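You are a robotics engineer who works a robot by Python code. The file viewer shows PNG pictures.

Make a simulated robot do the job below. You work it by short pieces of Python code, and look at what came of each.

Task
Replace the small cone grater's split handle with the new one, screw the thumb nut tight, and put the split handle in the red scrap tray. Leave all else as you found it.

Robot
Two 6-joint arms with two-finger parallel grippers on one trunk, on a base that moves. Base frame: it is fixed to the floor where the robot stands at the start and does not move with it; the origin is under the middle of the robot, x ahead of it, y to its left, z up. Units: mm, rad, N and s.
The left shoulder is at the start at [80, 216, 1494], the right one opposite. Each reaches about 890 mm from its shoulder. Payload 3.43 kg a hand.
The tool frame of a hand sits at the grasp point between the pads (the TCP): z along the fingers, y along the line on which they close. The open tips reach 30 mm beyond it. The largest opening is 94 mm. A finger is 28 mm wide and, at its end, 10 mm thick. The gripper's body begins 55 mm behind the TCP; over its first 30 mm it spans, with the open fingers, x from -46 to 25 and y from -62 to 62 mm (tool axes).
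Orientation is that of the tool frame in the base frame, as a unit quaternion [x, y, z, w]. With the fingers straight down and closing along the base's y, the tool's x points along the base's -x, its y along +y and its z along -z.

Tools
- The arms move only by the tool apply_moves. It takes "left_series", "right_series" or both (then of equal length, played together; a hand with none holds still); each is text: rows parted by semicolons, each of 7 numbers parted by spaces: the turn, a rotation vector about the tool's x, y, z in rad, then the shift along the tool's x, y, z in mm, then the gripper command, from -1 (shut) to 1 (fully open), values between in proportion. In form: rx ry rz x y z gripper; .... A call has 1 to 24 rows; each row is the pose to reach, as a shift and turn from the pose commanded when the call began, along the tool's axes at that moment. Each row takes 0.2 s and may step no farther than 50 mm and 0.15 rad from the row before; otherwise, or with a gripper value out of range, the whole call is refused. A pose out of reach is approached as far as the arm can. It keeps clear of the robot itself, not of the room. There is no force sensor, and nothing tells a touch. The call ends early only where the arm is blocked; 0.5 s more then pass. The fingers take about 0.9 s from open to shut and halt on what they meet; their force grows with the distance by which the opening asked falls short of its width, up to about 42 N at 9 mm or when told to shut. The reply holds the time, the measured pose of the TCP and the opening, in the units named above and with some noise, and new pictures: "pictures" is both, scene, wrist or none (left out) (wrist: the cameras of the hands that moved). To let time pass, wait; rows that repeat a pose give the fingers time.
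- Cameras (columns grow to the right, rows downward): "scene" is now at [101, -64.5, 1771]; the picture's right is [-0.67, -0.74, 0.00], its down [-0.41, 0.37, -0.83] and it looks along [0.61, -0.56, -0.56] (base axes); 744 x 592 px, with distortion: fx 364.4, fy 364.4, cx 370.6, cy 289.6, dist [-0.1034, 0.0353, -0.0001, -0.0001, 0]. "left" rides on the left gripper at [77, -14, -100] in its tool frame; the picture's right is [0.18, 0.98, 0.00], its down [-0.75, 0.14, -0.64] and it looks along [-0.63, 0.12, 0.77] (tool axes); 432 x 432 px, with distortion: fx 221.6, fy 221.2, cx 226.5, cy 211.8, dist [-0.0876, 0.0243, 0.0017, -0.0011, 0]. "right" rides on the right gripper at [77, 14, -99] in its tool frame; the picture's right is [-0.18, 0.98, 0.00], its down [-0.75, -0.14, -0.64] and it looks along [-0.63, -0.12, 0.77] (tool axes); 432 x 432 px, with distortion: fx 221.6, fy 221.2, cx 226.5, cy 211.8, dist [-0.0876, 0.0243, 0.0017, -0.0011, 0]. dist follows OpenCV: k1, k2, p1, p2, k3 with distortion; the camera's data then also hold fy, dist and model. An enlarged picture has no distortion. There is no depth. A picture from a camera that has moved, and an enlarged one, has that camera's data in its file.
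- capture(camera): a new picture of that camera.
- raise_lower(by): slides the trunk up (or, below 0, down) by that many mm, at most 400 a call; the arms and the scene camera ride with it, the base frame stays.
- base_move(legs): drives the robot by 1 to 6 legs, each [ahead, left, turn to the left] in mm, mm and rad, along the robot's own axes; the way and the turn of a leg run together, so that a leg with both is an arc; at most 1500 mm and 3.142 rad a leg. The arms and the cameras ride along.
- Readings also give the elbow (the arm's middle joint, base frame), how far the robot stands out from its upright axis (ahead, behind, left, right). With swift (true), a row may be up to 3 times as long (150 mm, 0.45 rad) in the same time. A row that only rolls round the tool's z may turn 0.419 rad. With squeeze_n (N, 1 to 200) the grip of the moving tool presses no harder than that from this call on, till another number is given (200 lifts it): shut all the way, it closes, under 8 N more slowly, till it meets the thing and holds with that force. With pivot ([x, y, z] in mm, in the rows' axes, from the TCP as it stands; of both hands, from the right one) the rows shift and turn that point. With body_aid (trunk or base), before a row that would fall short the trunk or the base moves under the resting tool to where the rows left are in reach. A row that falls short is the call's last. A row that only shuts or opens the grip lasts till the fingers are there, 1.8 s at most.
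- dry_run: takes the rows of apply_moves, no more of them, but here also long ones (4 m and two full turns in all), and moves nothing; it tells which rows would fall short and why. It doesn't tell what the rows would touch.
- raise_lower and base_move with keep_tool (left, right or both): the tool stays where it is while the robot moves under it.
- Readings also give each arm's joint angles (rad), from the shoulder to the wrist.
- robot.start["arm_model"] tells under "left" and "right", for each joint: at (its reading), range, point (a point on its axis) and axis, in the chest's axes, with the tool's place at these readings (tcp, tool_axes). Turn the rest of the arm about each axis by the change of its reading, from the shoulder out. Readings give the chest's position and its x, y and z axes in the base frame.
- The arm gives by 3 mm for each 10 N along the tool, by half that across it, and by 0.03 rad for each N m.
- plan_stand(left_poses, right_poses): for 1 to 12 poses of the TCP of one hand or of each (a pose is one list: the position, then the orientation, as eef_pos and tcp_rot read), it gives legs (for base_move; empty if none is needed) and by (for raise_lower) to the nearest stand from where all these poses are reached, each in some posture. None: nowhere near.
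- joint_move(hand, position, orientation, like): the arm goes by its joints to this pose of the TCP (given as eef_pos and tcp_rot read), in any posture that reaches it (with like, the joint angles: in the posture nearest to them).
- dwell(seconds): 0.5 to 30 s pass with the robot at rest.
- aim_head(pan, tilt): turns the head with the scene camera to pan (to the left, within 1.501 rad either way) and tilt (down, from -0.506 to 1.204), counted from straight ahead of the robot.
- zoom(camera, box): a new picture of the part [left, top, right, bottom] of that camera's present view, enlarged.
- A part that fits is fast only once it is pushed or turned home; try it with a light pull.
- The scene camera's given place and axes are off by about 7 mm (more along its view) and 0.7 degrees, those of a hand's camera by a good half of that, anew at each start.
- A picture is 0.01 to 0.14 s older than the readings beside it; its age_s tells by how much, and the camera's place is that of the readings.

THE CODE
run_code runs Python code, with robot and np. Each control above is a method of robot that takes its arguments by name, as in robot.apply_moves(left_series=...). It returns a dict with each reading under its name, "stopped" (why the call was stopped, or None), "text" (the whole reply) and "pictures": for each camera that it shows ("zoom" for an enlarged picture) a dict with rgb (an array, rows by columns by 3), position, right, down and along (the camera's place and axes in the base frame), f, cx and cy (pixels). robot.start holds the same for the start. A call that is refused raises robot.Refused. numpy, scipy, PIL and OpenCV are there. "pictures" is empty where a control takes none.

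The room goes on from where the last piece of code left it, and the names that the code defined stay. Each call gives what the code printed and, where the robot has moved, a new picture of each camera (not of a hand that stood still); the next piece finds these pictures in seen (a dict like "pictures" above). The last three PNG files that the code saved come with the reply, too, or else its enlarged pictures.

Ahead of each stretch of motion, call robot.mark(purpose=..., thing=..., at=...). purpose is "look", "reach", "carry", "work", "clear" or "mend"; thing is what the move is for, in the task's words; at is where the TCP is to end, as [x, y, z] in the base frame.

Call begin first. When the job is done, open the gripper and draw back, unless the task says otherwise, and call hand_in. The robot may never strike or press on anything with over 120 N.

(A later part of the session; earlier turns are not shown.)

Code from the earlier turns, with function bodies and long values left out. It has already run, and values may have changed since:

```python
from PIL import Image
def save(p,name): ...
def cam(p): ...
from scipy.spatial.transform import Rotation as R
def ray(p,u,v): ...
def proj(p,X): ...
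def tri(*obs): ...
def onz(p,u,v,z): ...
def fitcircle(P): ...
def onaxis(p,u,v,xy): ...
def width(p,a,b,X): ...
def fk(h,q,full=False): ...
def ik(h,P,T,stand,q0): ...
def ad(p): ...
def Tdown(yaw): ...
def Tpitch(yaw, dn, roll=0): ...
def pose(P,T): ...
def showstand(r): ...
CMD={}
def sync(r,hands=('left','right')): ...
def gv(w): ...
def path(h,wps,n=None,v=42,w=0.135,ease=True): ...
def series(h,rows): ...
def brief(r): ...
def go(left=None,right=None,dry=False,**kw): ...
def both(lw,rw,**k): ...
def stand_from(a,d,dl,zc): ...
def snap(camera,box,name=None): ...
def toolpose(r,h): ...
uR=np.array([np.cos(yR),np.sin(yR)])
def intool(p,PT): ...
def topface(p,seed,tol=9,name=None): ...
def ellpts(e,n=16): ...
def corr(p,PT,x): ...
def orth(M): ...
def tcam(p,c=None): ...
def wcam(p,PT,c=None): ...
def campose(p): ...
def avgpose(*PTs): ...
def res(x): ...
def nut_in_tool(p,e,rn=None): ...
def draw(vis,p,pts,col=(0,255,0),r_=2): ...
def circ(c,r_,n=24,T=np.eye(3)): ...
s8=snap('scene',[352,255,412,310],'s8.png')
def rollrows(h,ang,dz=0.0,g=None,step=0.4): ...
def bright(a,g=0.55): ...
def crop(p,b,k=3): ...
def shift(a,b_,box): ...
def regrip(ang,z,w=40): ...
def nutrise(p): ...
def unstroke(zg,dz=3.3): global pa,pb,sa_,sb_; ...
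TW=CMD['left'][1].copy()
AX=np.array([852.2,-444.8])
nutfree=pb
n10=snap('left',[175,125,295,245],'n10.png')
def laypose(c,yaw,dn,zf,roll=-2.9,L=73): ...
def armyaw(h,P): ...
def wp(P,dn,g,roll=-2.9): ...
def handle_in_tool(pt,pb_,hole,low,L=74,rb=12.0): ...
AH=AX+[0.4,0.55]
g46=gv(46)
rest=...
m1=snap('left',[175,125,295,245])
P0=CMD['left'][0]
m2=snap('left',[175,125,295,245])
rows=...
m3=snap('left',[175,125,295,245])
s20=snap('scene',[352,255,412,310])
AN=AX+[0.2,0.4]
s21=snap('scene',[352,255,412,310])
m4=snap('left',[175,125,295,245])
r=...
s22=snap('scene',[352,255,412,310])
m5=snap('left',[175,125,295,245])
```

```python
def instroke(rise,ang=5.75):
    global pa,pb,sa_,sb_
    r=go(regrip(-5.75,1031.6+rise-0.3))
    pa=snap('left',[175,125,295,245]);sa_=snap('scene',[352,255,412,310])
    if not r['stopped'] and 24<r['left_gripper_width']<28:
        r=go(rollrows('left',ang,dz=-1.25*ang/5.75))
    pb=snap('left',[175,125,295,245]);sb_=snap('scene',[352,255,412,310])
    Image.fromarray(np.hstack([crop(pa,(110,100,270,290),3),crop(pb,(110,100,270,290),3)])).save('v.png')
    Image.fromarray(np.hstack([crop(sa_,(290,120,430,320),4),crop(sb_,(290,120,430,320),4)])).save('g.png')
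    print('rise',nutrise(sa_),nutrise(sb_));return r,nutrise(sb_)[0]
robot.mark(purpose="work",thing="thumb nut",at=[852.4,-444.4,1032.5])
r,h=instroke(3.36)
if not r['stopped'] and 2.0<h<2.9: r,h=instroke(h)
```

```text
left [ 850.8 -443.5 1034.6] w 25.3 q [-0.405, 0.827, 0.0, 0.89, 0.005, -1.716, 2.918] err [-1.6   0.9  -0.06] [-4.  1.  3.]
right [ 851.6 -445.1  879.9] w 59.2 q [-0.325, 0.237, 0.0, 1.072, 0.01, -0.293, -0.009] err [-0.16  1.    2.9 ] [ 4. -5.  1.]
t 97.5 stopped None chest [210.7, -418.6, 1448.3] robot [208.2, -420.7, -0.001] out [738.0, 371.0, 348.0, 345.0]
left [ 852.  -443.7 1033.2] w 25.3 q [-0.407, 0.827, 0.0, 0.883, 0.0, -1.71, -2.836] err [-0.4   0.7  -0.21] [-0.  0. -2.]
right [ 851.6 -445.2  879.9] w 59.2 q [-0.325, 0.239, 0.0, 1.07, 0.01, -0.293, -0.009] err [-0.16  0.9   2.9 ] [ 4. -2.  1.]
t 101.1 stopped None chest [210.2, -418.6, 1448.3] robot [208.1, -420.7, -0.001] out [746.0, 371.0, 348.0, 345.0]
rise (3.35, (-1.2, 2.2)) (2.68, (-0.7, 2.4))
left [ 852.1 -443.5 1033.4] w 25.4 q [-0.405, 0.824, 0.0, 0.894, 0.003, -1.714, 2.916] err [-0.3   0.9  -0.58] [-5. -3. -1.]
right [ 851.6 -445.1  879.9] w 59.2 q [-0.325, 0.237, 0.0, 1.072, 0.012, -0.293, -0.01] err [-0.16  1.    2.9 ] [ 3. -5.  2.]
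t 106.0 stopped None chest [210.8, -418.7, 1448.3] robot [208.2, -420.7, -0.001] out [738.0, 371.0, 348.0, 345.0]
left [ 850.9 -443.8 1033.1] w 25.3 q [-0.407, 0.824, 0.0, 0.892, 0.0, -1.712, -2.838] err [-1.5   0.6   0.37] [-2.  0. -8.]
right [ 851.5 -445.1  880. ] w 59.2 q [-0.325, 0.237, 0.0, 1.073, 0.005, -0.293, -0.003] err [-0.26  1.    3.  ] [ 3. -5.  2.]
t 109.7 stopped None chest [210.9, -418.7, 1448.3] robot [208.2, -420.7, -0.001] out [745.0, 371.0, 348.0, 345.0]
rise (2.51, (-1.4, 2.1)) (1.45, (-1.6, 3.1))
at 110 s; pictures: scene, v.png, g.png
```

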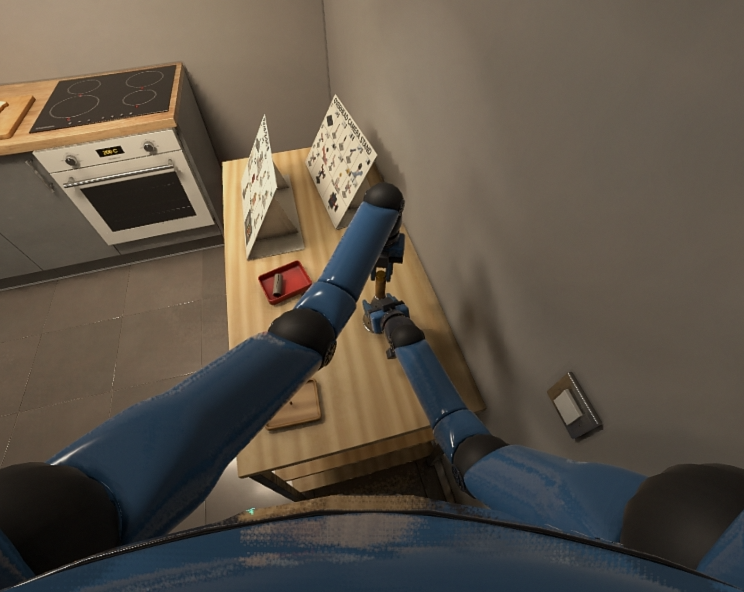

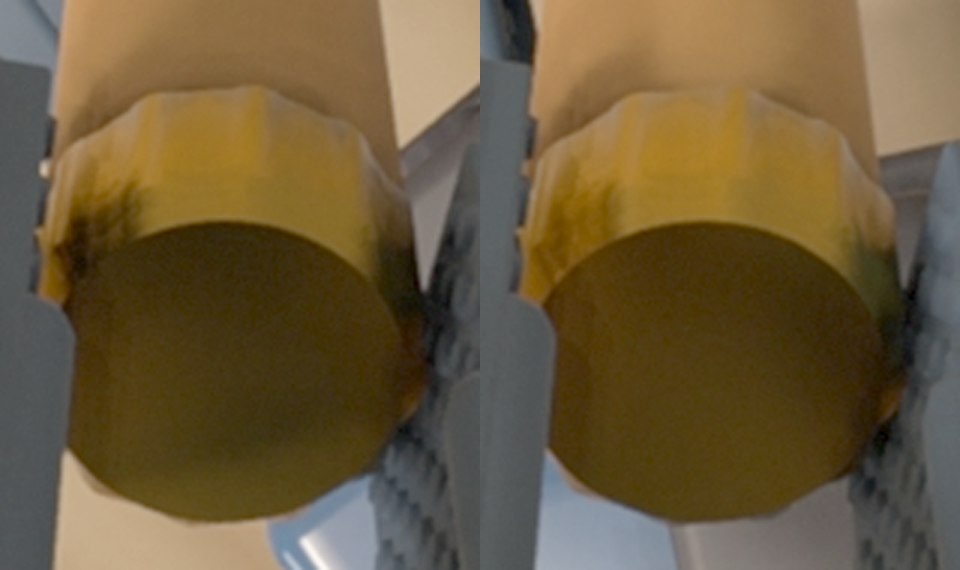

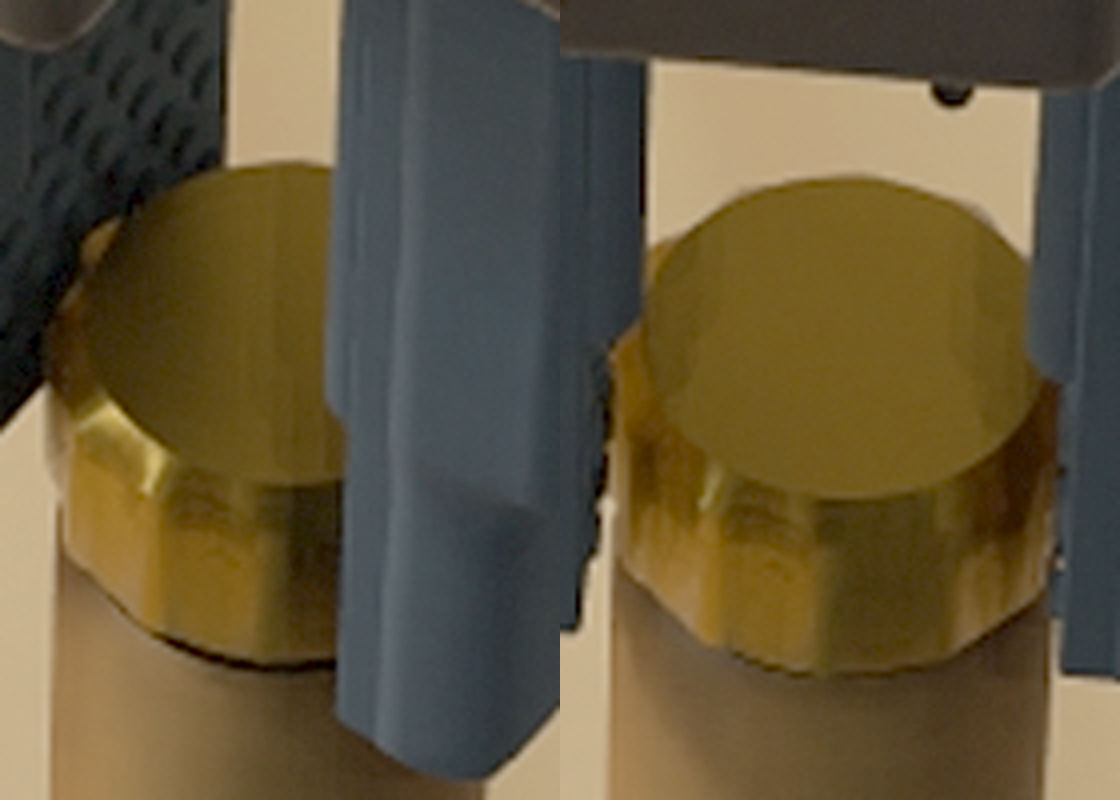

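```python
robot.mark(purpose="work",thing="thumb nut",at=[852.4,-444.4,1031.5])
r,h=instroke(1.5)
print('holes',shift(s8,sb_,(290,490,338,570)))
```

```text
left [ 850.5 -444.5 1033.2] w 25.4 q [-0.407, 0.819, 0.0, 0.901, 0.0, -1.716, 2.915] err [-1.9 -0.1  0.4] [-1. -2. -1.]
right [ 851.6 -445.2  880. ] w 59.2 q [-0.323, 0.237, 0.0, 1.072, 0.012, -0.295, -0.01] err [-0.16  0.9   3.  ] [ 3. -5.  2.]
t 114.6 stopped None chest [210.7, -418.6, 1448.3] robot [208.2, -420.7, -0.001] out [737.0, 371.0, 348.0, 345.0]
left [ 849.9 -444.  1032.4] w 25.3 q [-0.407, 0.829, 0.0, 0.878, 0.0, -1.712, -2.833] err [-2.5   0.4   0.85] [2. 2. 0.]
right [ 852.3 -443.8  878.5] w 59.2 q [-0.325, 0.237, 0.0, 1.072, 0.01, -0.295, -0.007] err [0.54 2.3  1.5 ] [ 4. -5.  1.]
t 118.2 stopped None chest [210.7, -418.8, 1448.3] robot [208.1, -420.6, -0.001] out [746.0, 371.0, 348.0, 345.0]
rise (1.58, (-0.4, 2.6)) (0.75, (-1.4, 0.4))
holes (np.float64(-0.7), np.float64(0.7), 0.95)
at 118 s; pictures: scene, v.png, g.png
```

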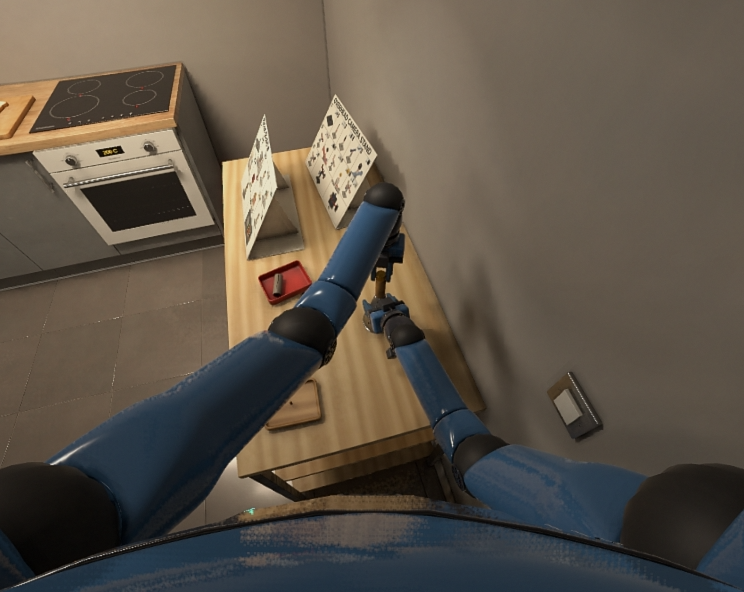

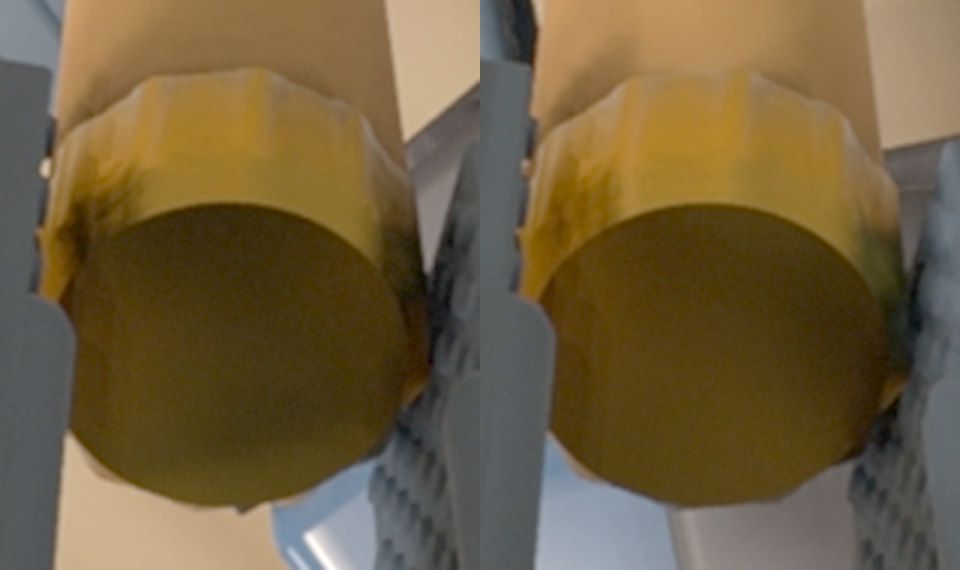

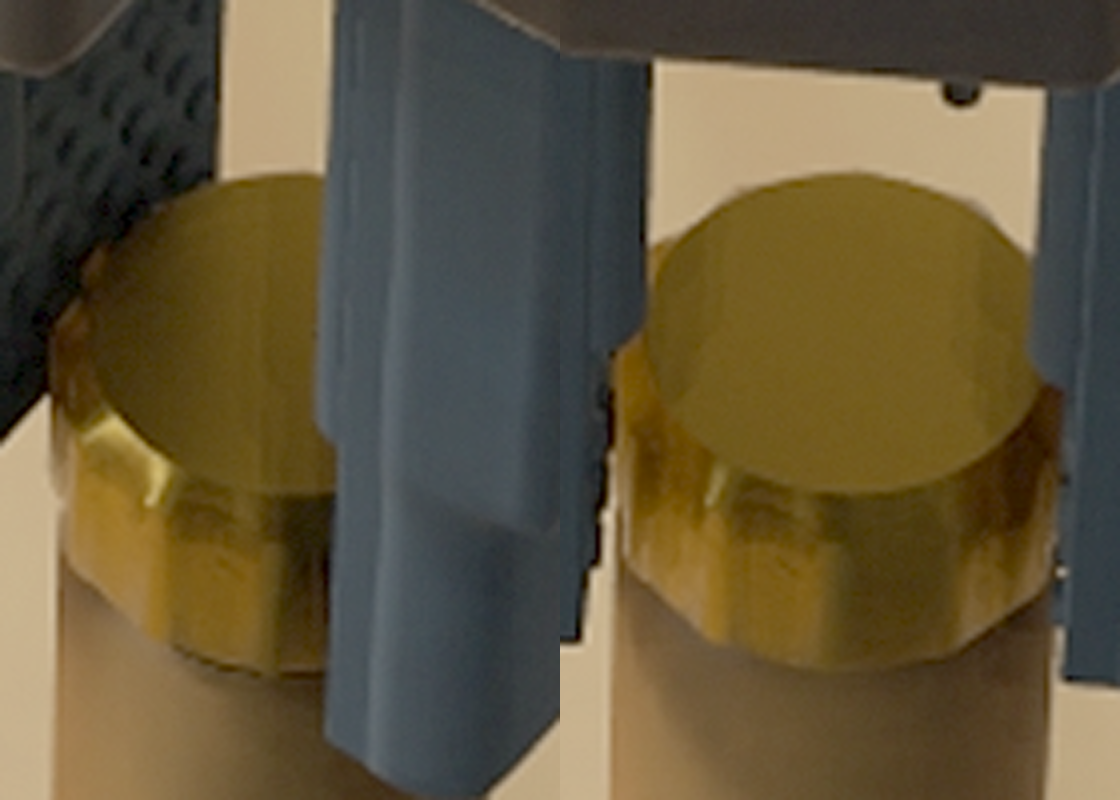

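```python
robot.mark(purpose="work",thing="thumb nut",at=[852.4,-444.4,1031])
r=go(regrip(-4.712,1031.6))
q60=r['left_joint angles'][6];turned=0.0;log=[(0.0,snap('left',[175,125,295,245]))]
def turn(a):
    global turned
    rows=rollrows('left',a,dz=-a/6.283*1.2) if a>0.5 else [(CMD['left'][0]-[0,0,a/6.283*1.2*f],CMD['left'][1]@R.from_rotvec([0,0,a*f]).as_matrix(),-1) for f in(0.55,1)]
    r=go(rows);turned+=a
    lag=r['left_joint angles'][6]-(q60-turned)
    log.append((turned,snap('left',[175,125,295,245])));print('>> turned %.2f lag %.3f'%(turned,lag));return r,lag
def showlog(k=4):
    Image.fromarray(np.hstack([crop(p,(110,100,270,290),2) for t,p in [log[0]]+log[1:][-k:]])).save('v.png')
r,lag=turn(1.9)
while lag<0.010 and turned<3.0 and not r['stopped']:
    r,lag=turn(0.4)
showlog()
s23=snap('scene',[352,255,412,310],'s23.png');print(nutrise(s23),'holes',shift(s8,s23,(290,490,338,570)))
```

```text
left [ 852.2 -445.8 1031.5] w 25.4 q [-0.408, 0.829, 0.0, 0.873, 0.0, -1.705, 1.878] err [-0.2 -1.4 -0.1] [ 1.  1. -3.]
right [ 851.9 -443.6  878.4] w 59.0 q [-0.325, 0.237, 0.0, 1.073, 0.009, -0.295, -0.007] err [0.14 2.5  1.4 ] [ 4. -5.  1.]
t 122.5 stopped None chest [210.8, -418.7, 1448.3] robot [208.2, -420.7, -0.001] out [692.0, 371.0, 348.0, 345.0]
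left [ 850.6 -443.3 1031.2] w 25.3 q [-0.407, 0.827, 0.0, 0.878, 0.0, -1.707, -0.019] err [-1.8   1.1  -0.04] [0. 2. 3.]
right [ 852.  -443.5  878.5] w 59.0 q [-0.326, 0.237, 0.0, 1.072, -0.002, -0.295, 0.005] err [0.24 2.6  1.5 ] [ 5. -5. -1.]
t 124.5 stopped None chest [210.6, -418.6, 1448.3] robot [208.2, -420.7, -0.001] out [691.0, 371.0, 348.0, 345.0]
>> turned 1.90 lag 0.003
left [ 850.9 -443.3 1031.2] w 25.3 q [-0.407, 0.829, 0.0, 0.873, 0.0, -1.705, -0.417] err [-1.5   1.1   0.04] [1. 2. 3.]
right [ 852.1 -443.6  878.5] w 59.0 q [-0.325, 0.237, 0.0, 1.072, -0.003, -0.293, 0.009] err [0.34 2.5  1.5 ] [ 4. -5. -4.]
t 125.3 stopped None chest [210.6, -418.4, 1448.3] robot [208.2, -420.7, -0.001] out [693.0, 371.0, 348.0, 345.0]
>> turned 2.30 lag 0.005
left [ 850.8 -443.  1031.1] w 25.3 q [-0.405, 0.824, 0.0, 0.883, 0.003, -1.707, -0.813] err [-1.6   1.4   0.02] [-6. -1.  8.]
right [ 852.1 -443.7  878.4] w 59.0 q [-0.326, 0.237, 0.0, 1.073, -0.019, -0.293, 0.026] err [0.34 2.4  1.4 ] [ 3. -4. -5.]
t 126.0 stopped None chest [210.9, -418.2, 1448.3] robot [208.2, -420.6, -0.001] out [695.0, 371.0, 348.0, 345.0]
>> turned 2.70 lag 0.009
left [ 851.1 -443.1 1031.1] w 25.4 q [-0.405, 0.826, 0.0, 0.881, 0.003, -1.705, -1.211] err [-1.3   1.3   0.09] [-1.  1. 12.]
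right [ 852.1 -443.9  878.4] w 59.0 q [-0.328, 0.236, 0.0, 1.073, -0.031, -0.293, 0.038] err [0.34 2.2  1.4 ] [  4.  -6. -11.]
t 126.7 stopped None chest [211.0, -418.3, 1448.3] robot [208.2, -420.7, -0.001] out [691.0, 371.0, 348.0, 345.0]
>> turned 3.10 lag 0.011
(16.94, (0.4, 2.6)) holes (np.float64(-0.2), np.float64(1.8), 0.94)
at 127 s; pictures: scene, left, v.png, s23.png
```

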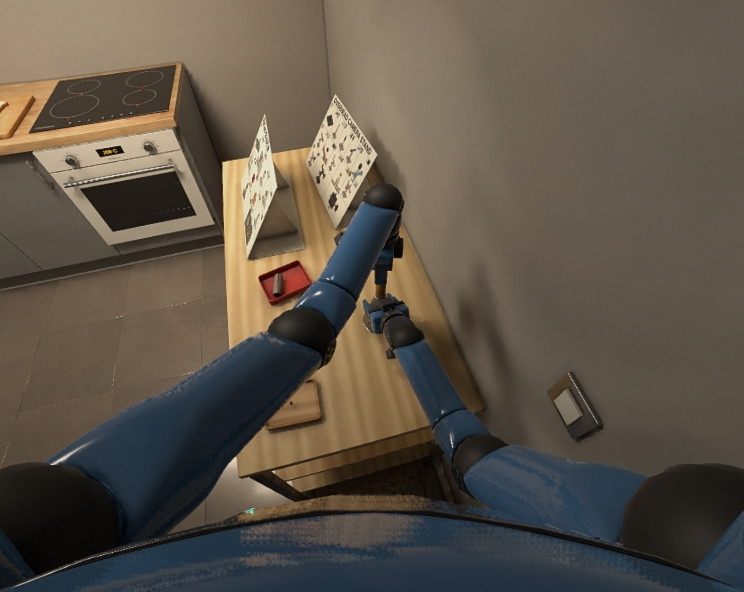

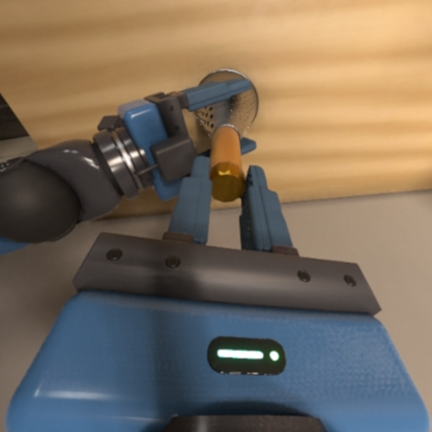

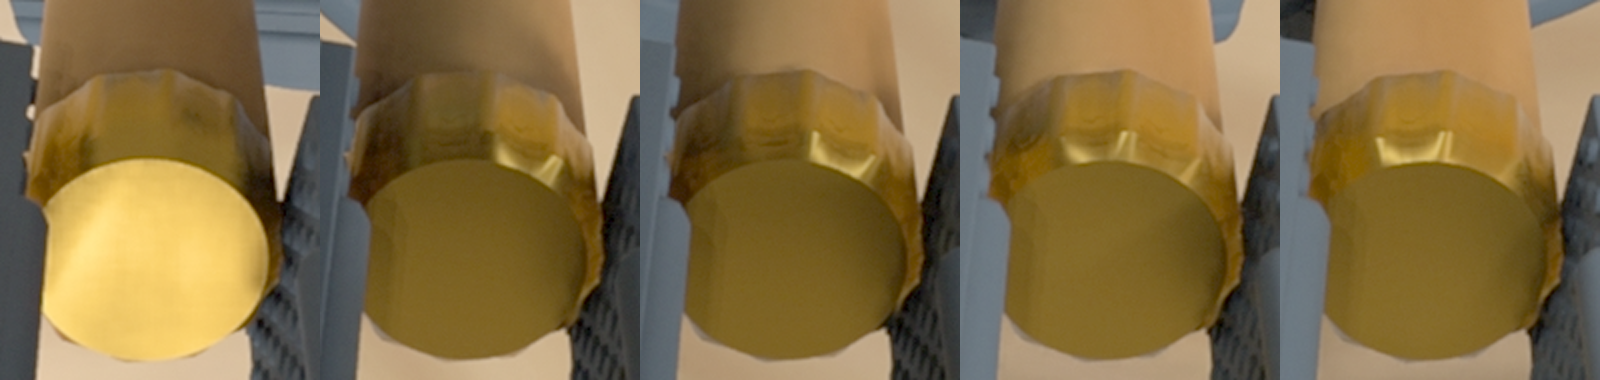

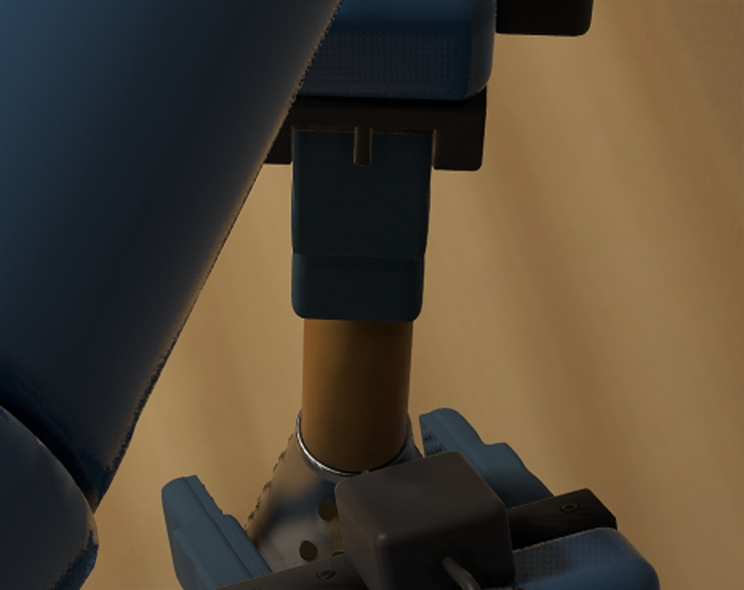

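```python
r,lag=turn(0.35)
if lag<0.022 and not r['stopped']: r,lag=turn(0.35)
Image.fromarray(np.hstack([crop(p,(110,100,270,290),3) for t,p in log[-3:]])).save('v.png')
s24=snap('scene',[352,255,412,310],'s24.png');print('holes',shift(s8,s24,(290,490,338,570)))
```

```text
left [ 852.3 -443.2 1030.5] w 25.4 q [-0.405, 0.826, 0.0, 0.88, 0.003, -1.703, -1.56] err [-0.1   1.2  -0.44] [-3.  1. 13.]
right [ 852.1 -444.   878.4] w 59.0 q [-0.328, 0.236, 0.0, 1.073, -0.038, -0.293, 0.047] err [0.34 2.1  1.4 ] [  3.  -6. -14.]
t 127.5 stopped None chest [211.0, -418.4, 1448.3] robot [208.2, -420.7, -0.001] out [695.0, 371.0, 348.0, 345.0]
>> turned 3.45 lag 0.012
left [ 852.7 -443.2 1030.5] w 25.5 q [-0.405, 0.827, 0.0, 0.876, 0.005, -1.702, -1.906] err [ 0.3   1.2  -0.37] [-6. -2. 16.]
right [ 852.  -444.2  878.5] w 59.0 q [-0.328, 0.236, 0.0, 1.073, -0.049, -0.293, 0.058] err [0.24 1.9  1.5 ] [  3.  -4. -14.]
t 128.3 stopped None chest [210.7, -418.3, 1448.3] robot [208.2, -420.7, -0.001] out [705.0, 371.0, 348.0, 345.0]
>> turned 3.80 lag 0.016
holes (np.float64(0.8), np.float64(1.8), 0.93)
at 128 s; pictures: scene, left, v.png, s24.png
```

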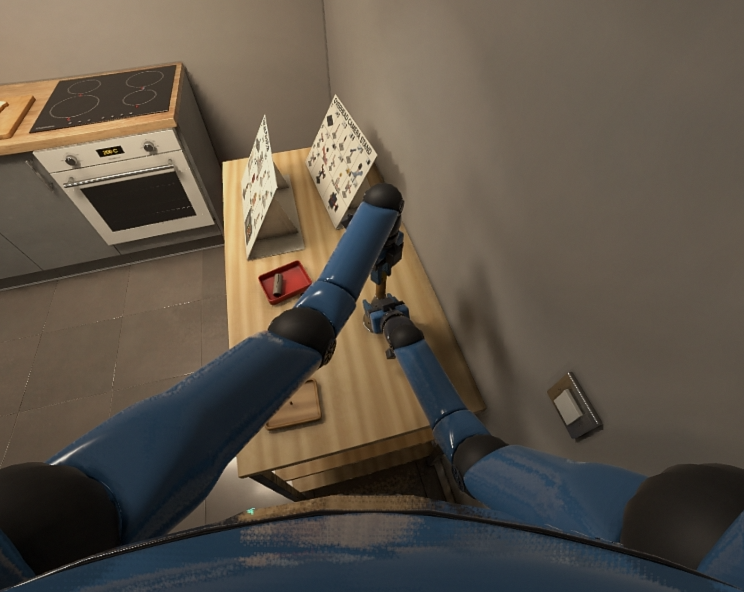

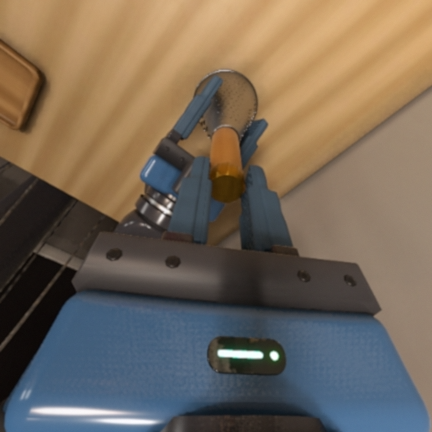

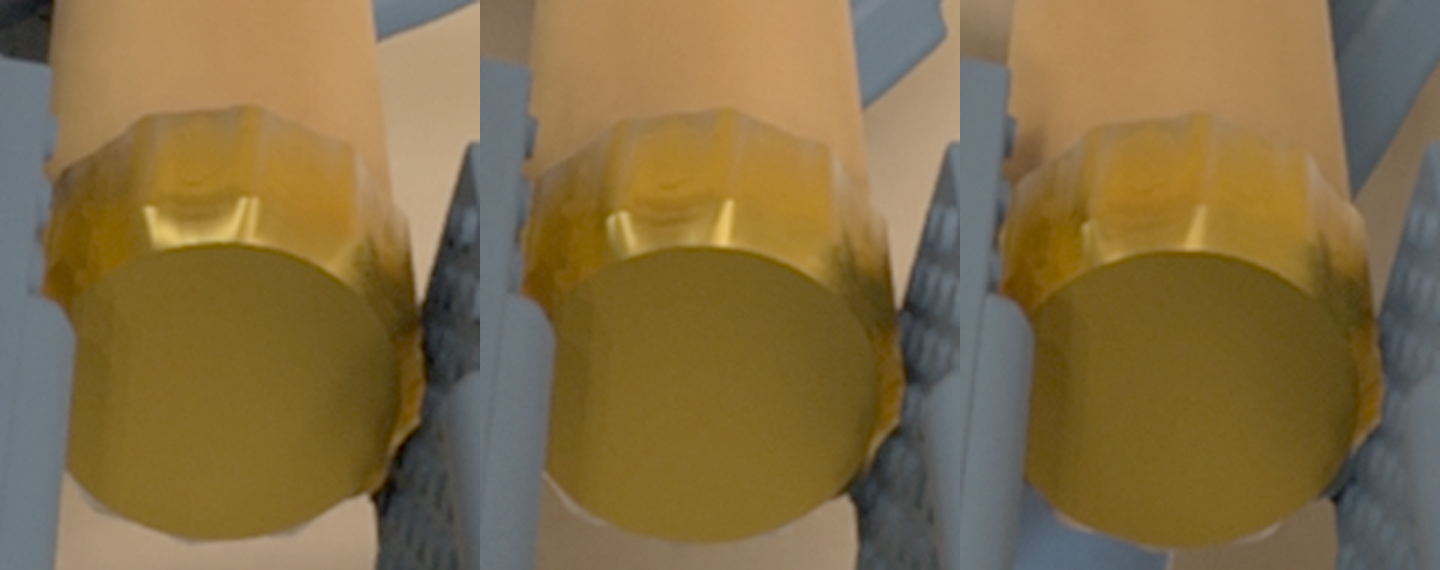

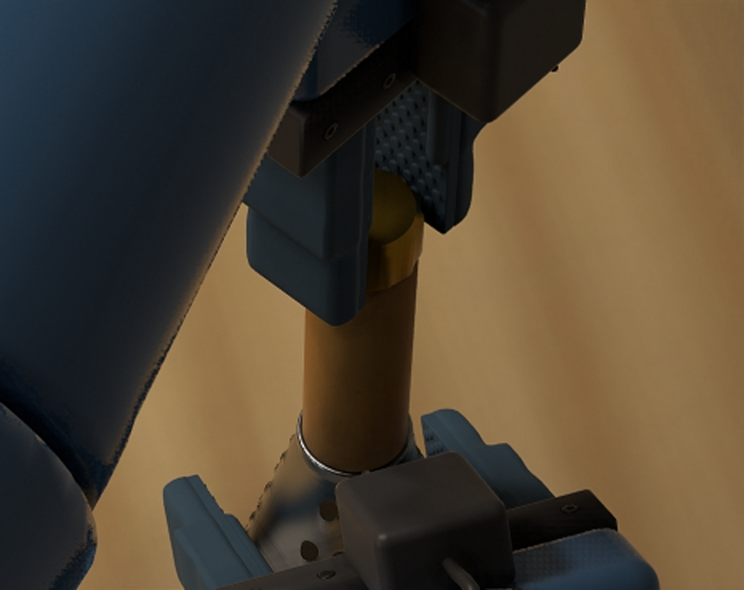

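```python
r,lag=turn(0.3)
Image.fromarray(np.hstack([crop(p,(110,100,270,290),3) for t,p in log[-2:]])).save('v.png')
s25=snap('scene',[352,255,412,310],'s25.png');print('holes',shift(s8,s25,(290,490,338,570)))
```

```text
left [ 851.8 -444.  1031.2] w 25.9 q [-0.407, 0.826, 0.0, 0.881, -0.002, -1.702, -2.211] err [-0.6   0.4   0.38] [ 1. -4. 10.]
right [ 852.1 -444.1  878.5] w 59.0 q [-0.328, 0.237, 0.0, 1.073, -0.031, -0.297, 0.038] err [0.34 2.   1.5 ] [ 2. -2. -9.]
t 129.0 stopped None chest [210.9, -418.6, 1448.3] robot [208.2, -420.7, -0.001] out [726.0, 371.0, 348.0, 345.0]
>> turned 4.10 lag 0.011
holes (np.float64(-0.3), np.float64(2.1), 0.94)
at 129 s; pictures: scene, left, v.png, s25.png
```

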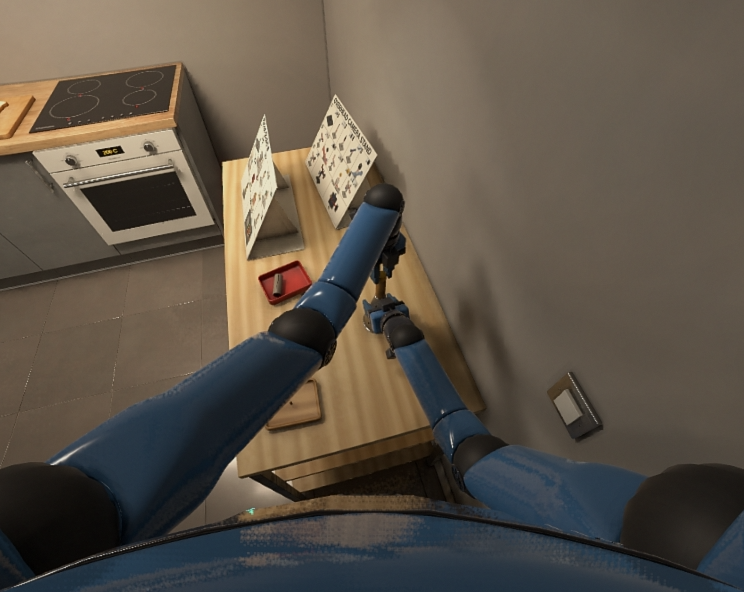

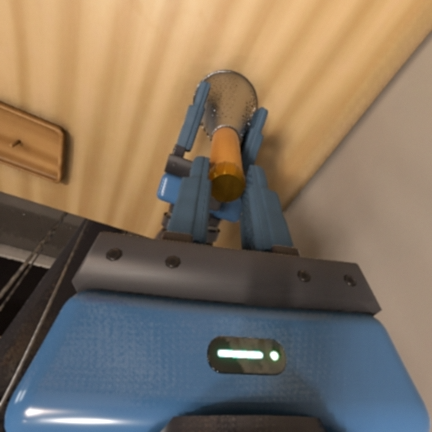

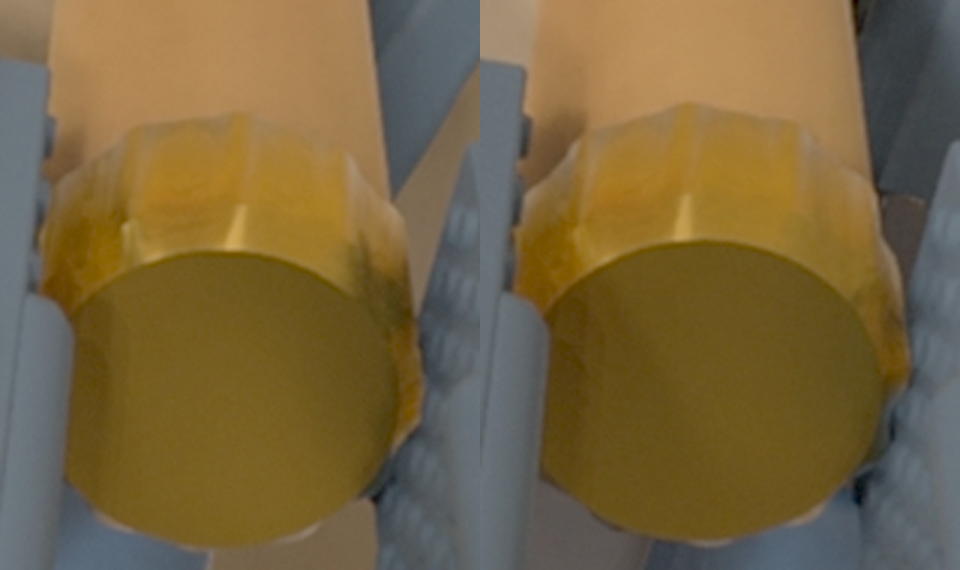

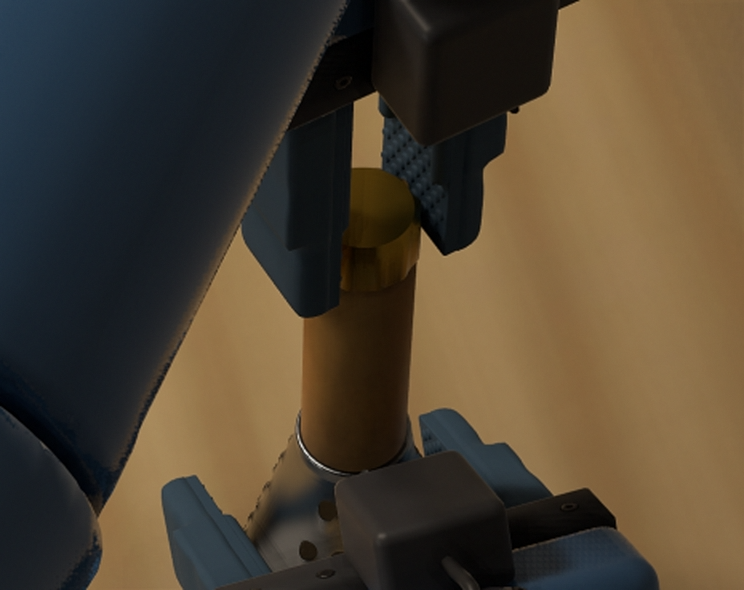

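```python
PL,TL,_=CMD['left'];PR,TRr,_=CMD['right']
robot.mark(purpose="clear",thing="thumb nut and small cone grater",at=[852,-320,1068])
r=go([(PL,TL,gv(60))])
r=go([(PL+[0,0,z],TL,gv(w)) for z,w in[(6,66),(18,72),(30,78),(38,84),(42,90)]],[(PR,TRr,gv(w)) for w in(56,66,78,90,94)])
s26=snap('scene',[345,255,425,335],'s26.png')
```

```text
left [ 850.8 -443.2 1030.6] w 59.8 q [-0.407, 0.824, 0.0, 0.88, 0.002, -1.702, -2.224] err [-1.6   1.2  -0.22] [-2.  1. -2.]
right [ 851.9 -444.   878.5] w 59.0 q [-0.325, 0.237, 0.0, 1.073, 0.0, -0.293, 0.002] err [0.14 2.1  1.5 ] [ 3. -4. -5.]
t 129.9 stopped None chest [210.7, -418.7, 1448.3] robot [208.1, -420.7, -0.001] out [727.0, 371.0, 348.0, 345.0]
left [ 852.3 -442.8 1072.3] w 90.2 q [-0.405, 0.834, 0.0, 0.993, 0.002, -1.824, -2.225] err [-0.1   1.6  -0.52] [-2. -1. -2.]
right [ 850.4 -445.2  875.9] w 94.0 q [-0.325, 0.239, 0.0, 1.066, 0.009, -0.298, -0.005] err [-1.36  0.9  -1.1 ] [4. 7. 2.]
t 131.4 stopped None chest [210.2, -418.1, 1448.8] robot [208.2, -420.7, -0.001] out [727.0, 371.0, 348.0, 345.0]
at 131 s; pictures: scene, right, left, s26.png
```

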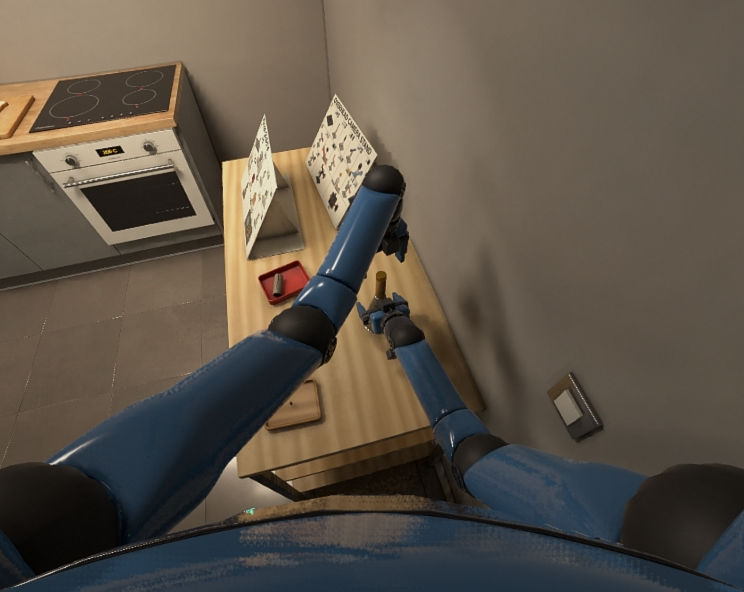

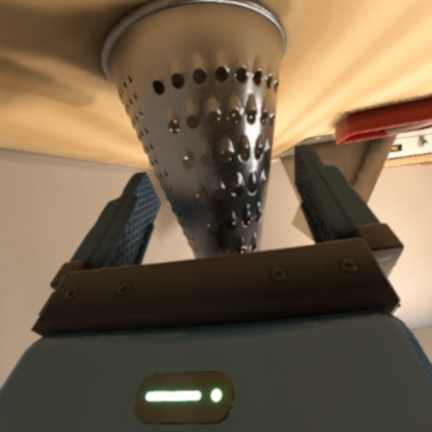

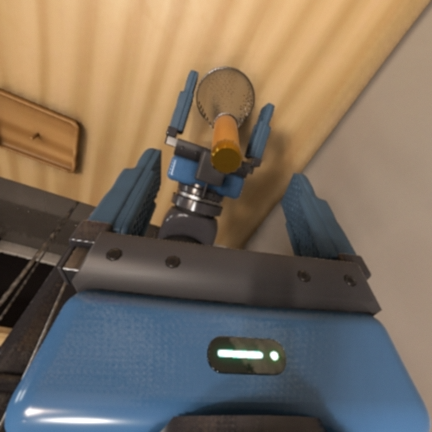

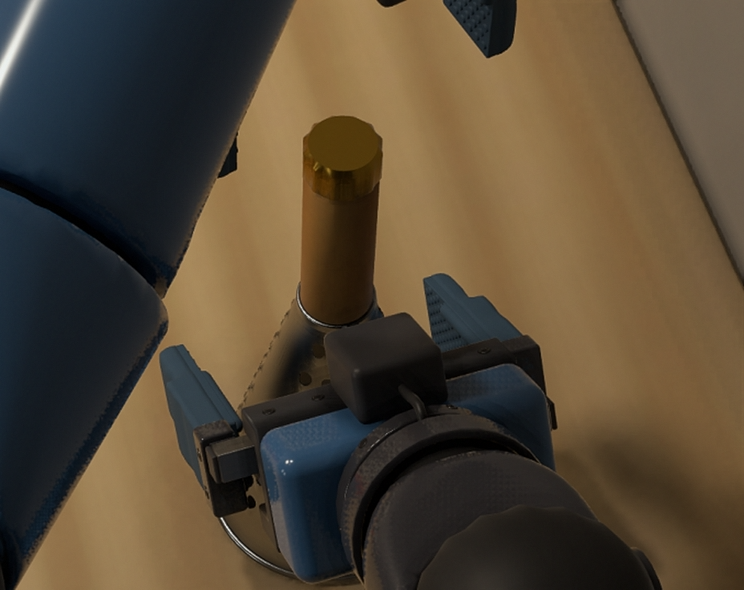

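```python
PL,TL,_=CMD['left']
lp,rp=both([((850,-300,1070),TL,1)],[(np.r_[PR[:2]-70*uR,890],TRr,1),(np.r_[PR[:2]-160*uR,935],TRr,1)])
_=go(lp,rp,dry=True)
robot.mark(purpose="clear",thing="small cone grater",at=[850,-300,1070])
r=go(lp,rp)
e1=snap('scene',[335,262,425,338],'e1.png')
e2=snap('scene',[255,372,330,435],'e2.png')
e3=snap('right',[150,30,330,280])
e4=snap('left',[0,0,432,432])
Image.fromarray(np.hstack([e3['rgb'],e4['rgb']])).save('e3.png')
```

```text
every row is in reach
left [ 850.7 -300.2 1070. ] w 93.0 q [-0.173, 0.693, 0.0, 1.255, 0.005, -1.951, -2.457] err [ 0.7 -0.2  0. ] [-3.  5. -2.]
right [ 698.7 -495.7  932.7] w 94.0 q [-0.326, -0.264, 0.0, 1.806, 0.0, -0.536, 0.003] err [-1.44  1.49 -2.3 ] [4. 7. 2.]
t 133.1 stopped None chest [210.4, -418.3, 1448.8] robot [208.2, -420.7, -0.001] out [727.0, 371.0, 348.0, 345.0]
at 133 s; pictures: scene, right, left, e1.png, e2.png, e3.png
```

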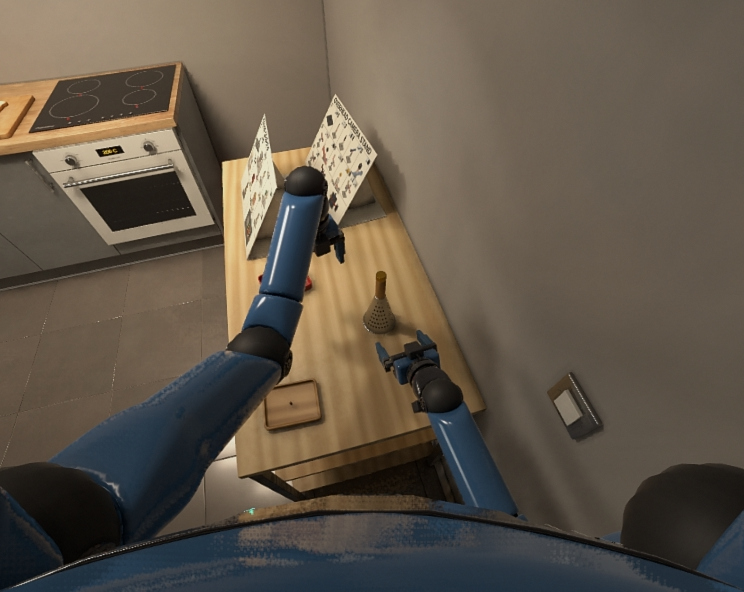

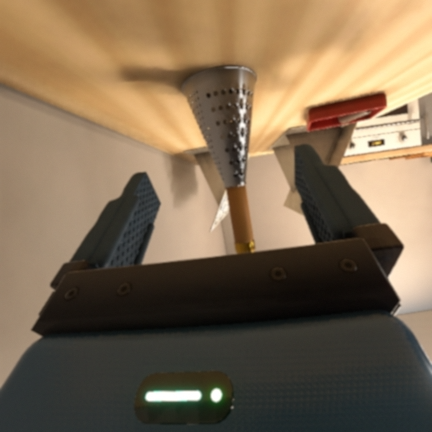

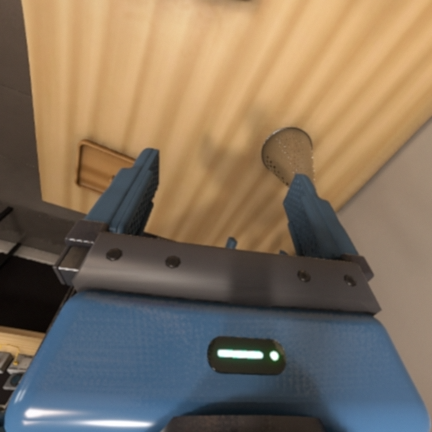

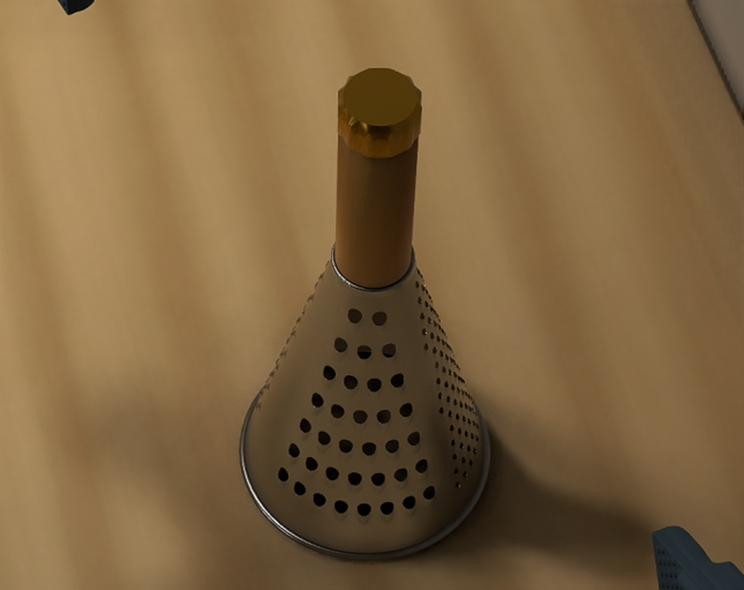

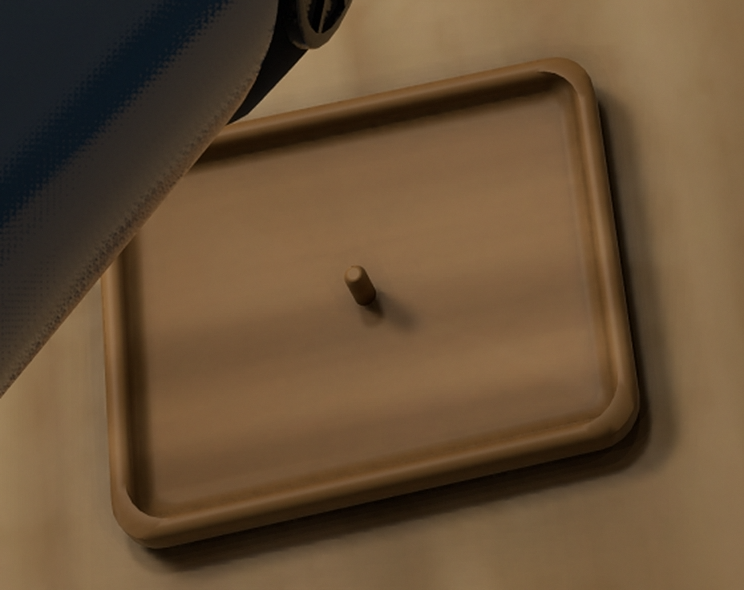

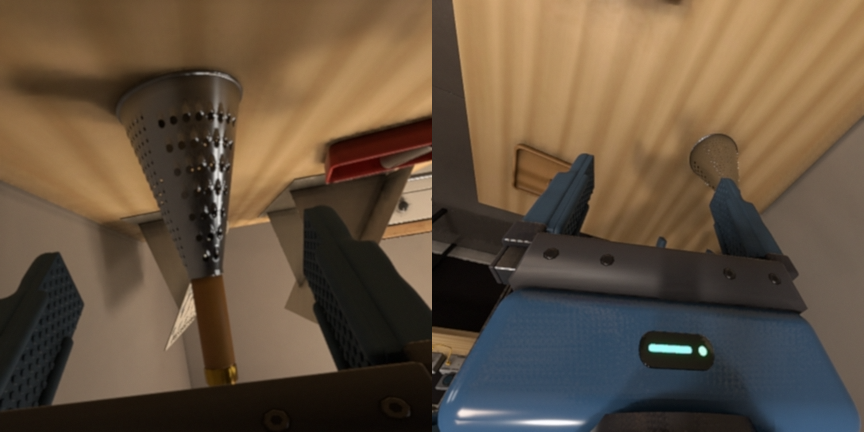

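Request:
hand_in()

```text
Handed in.
```

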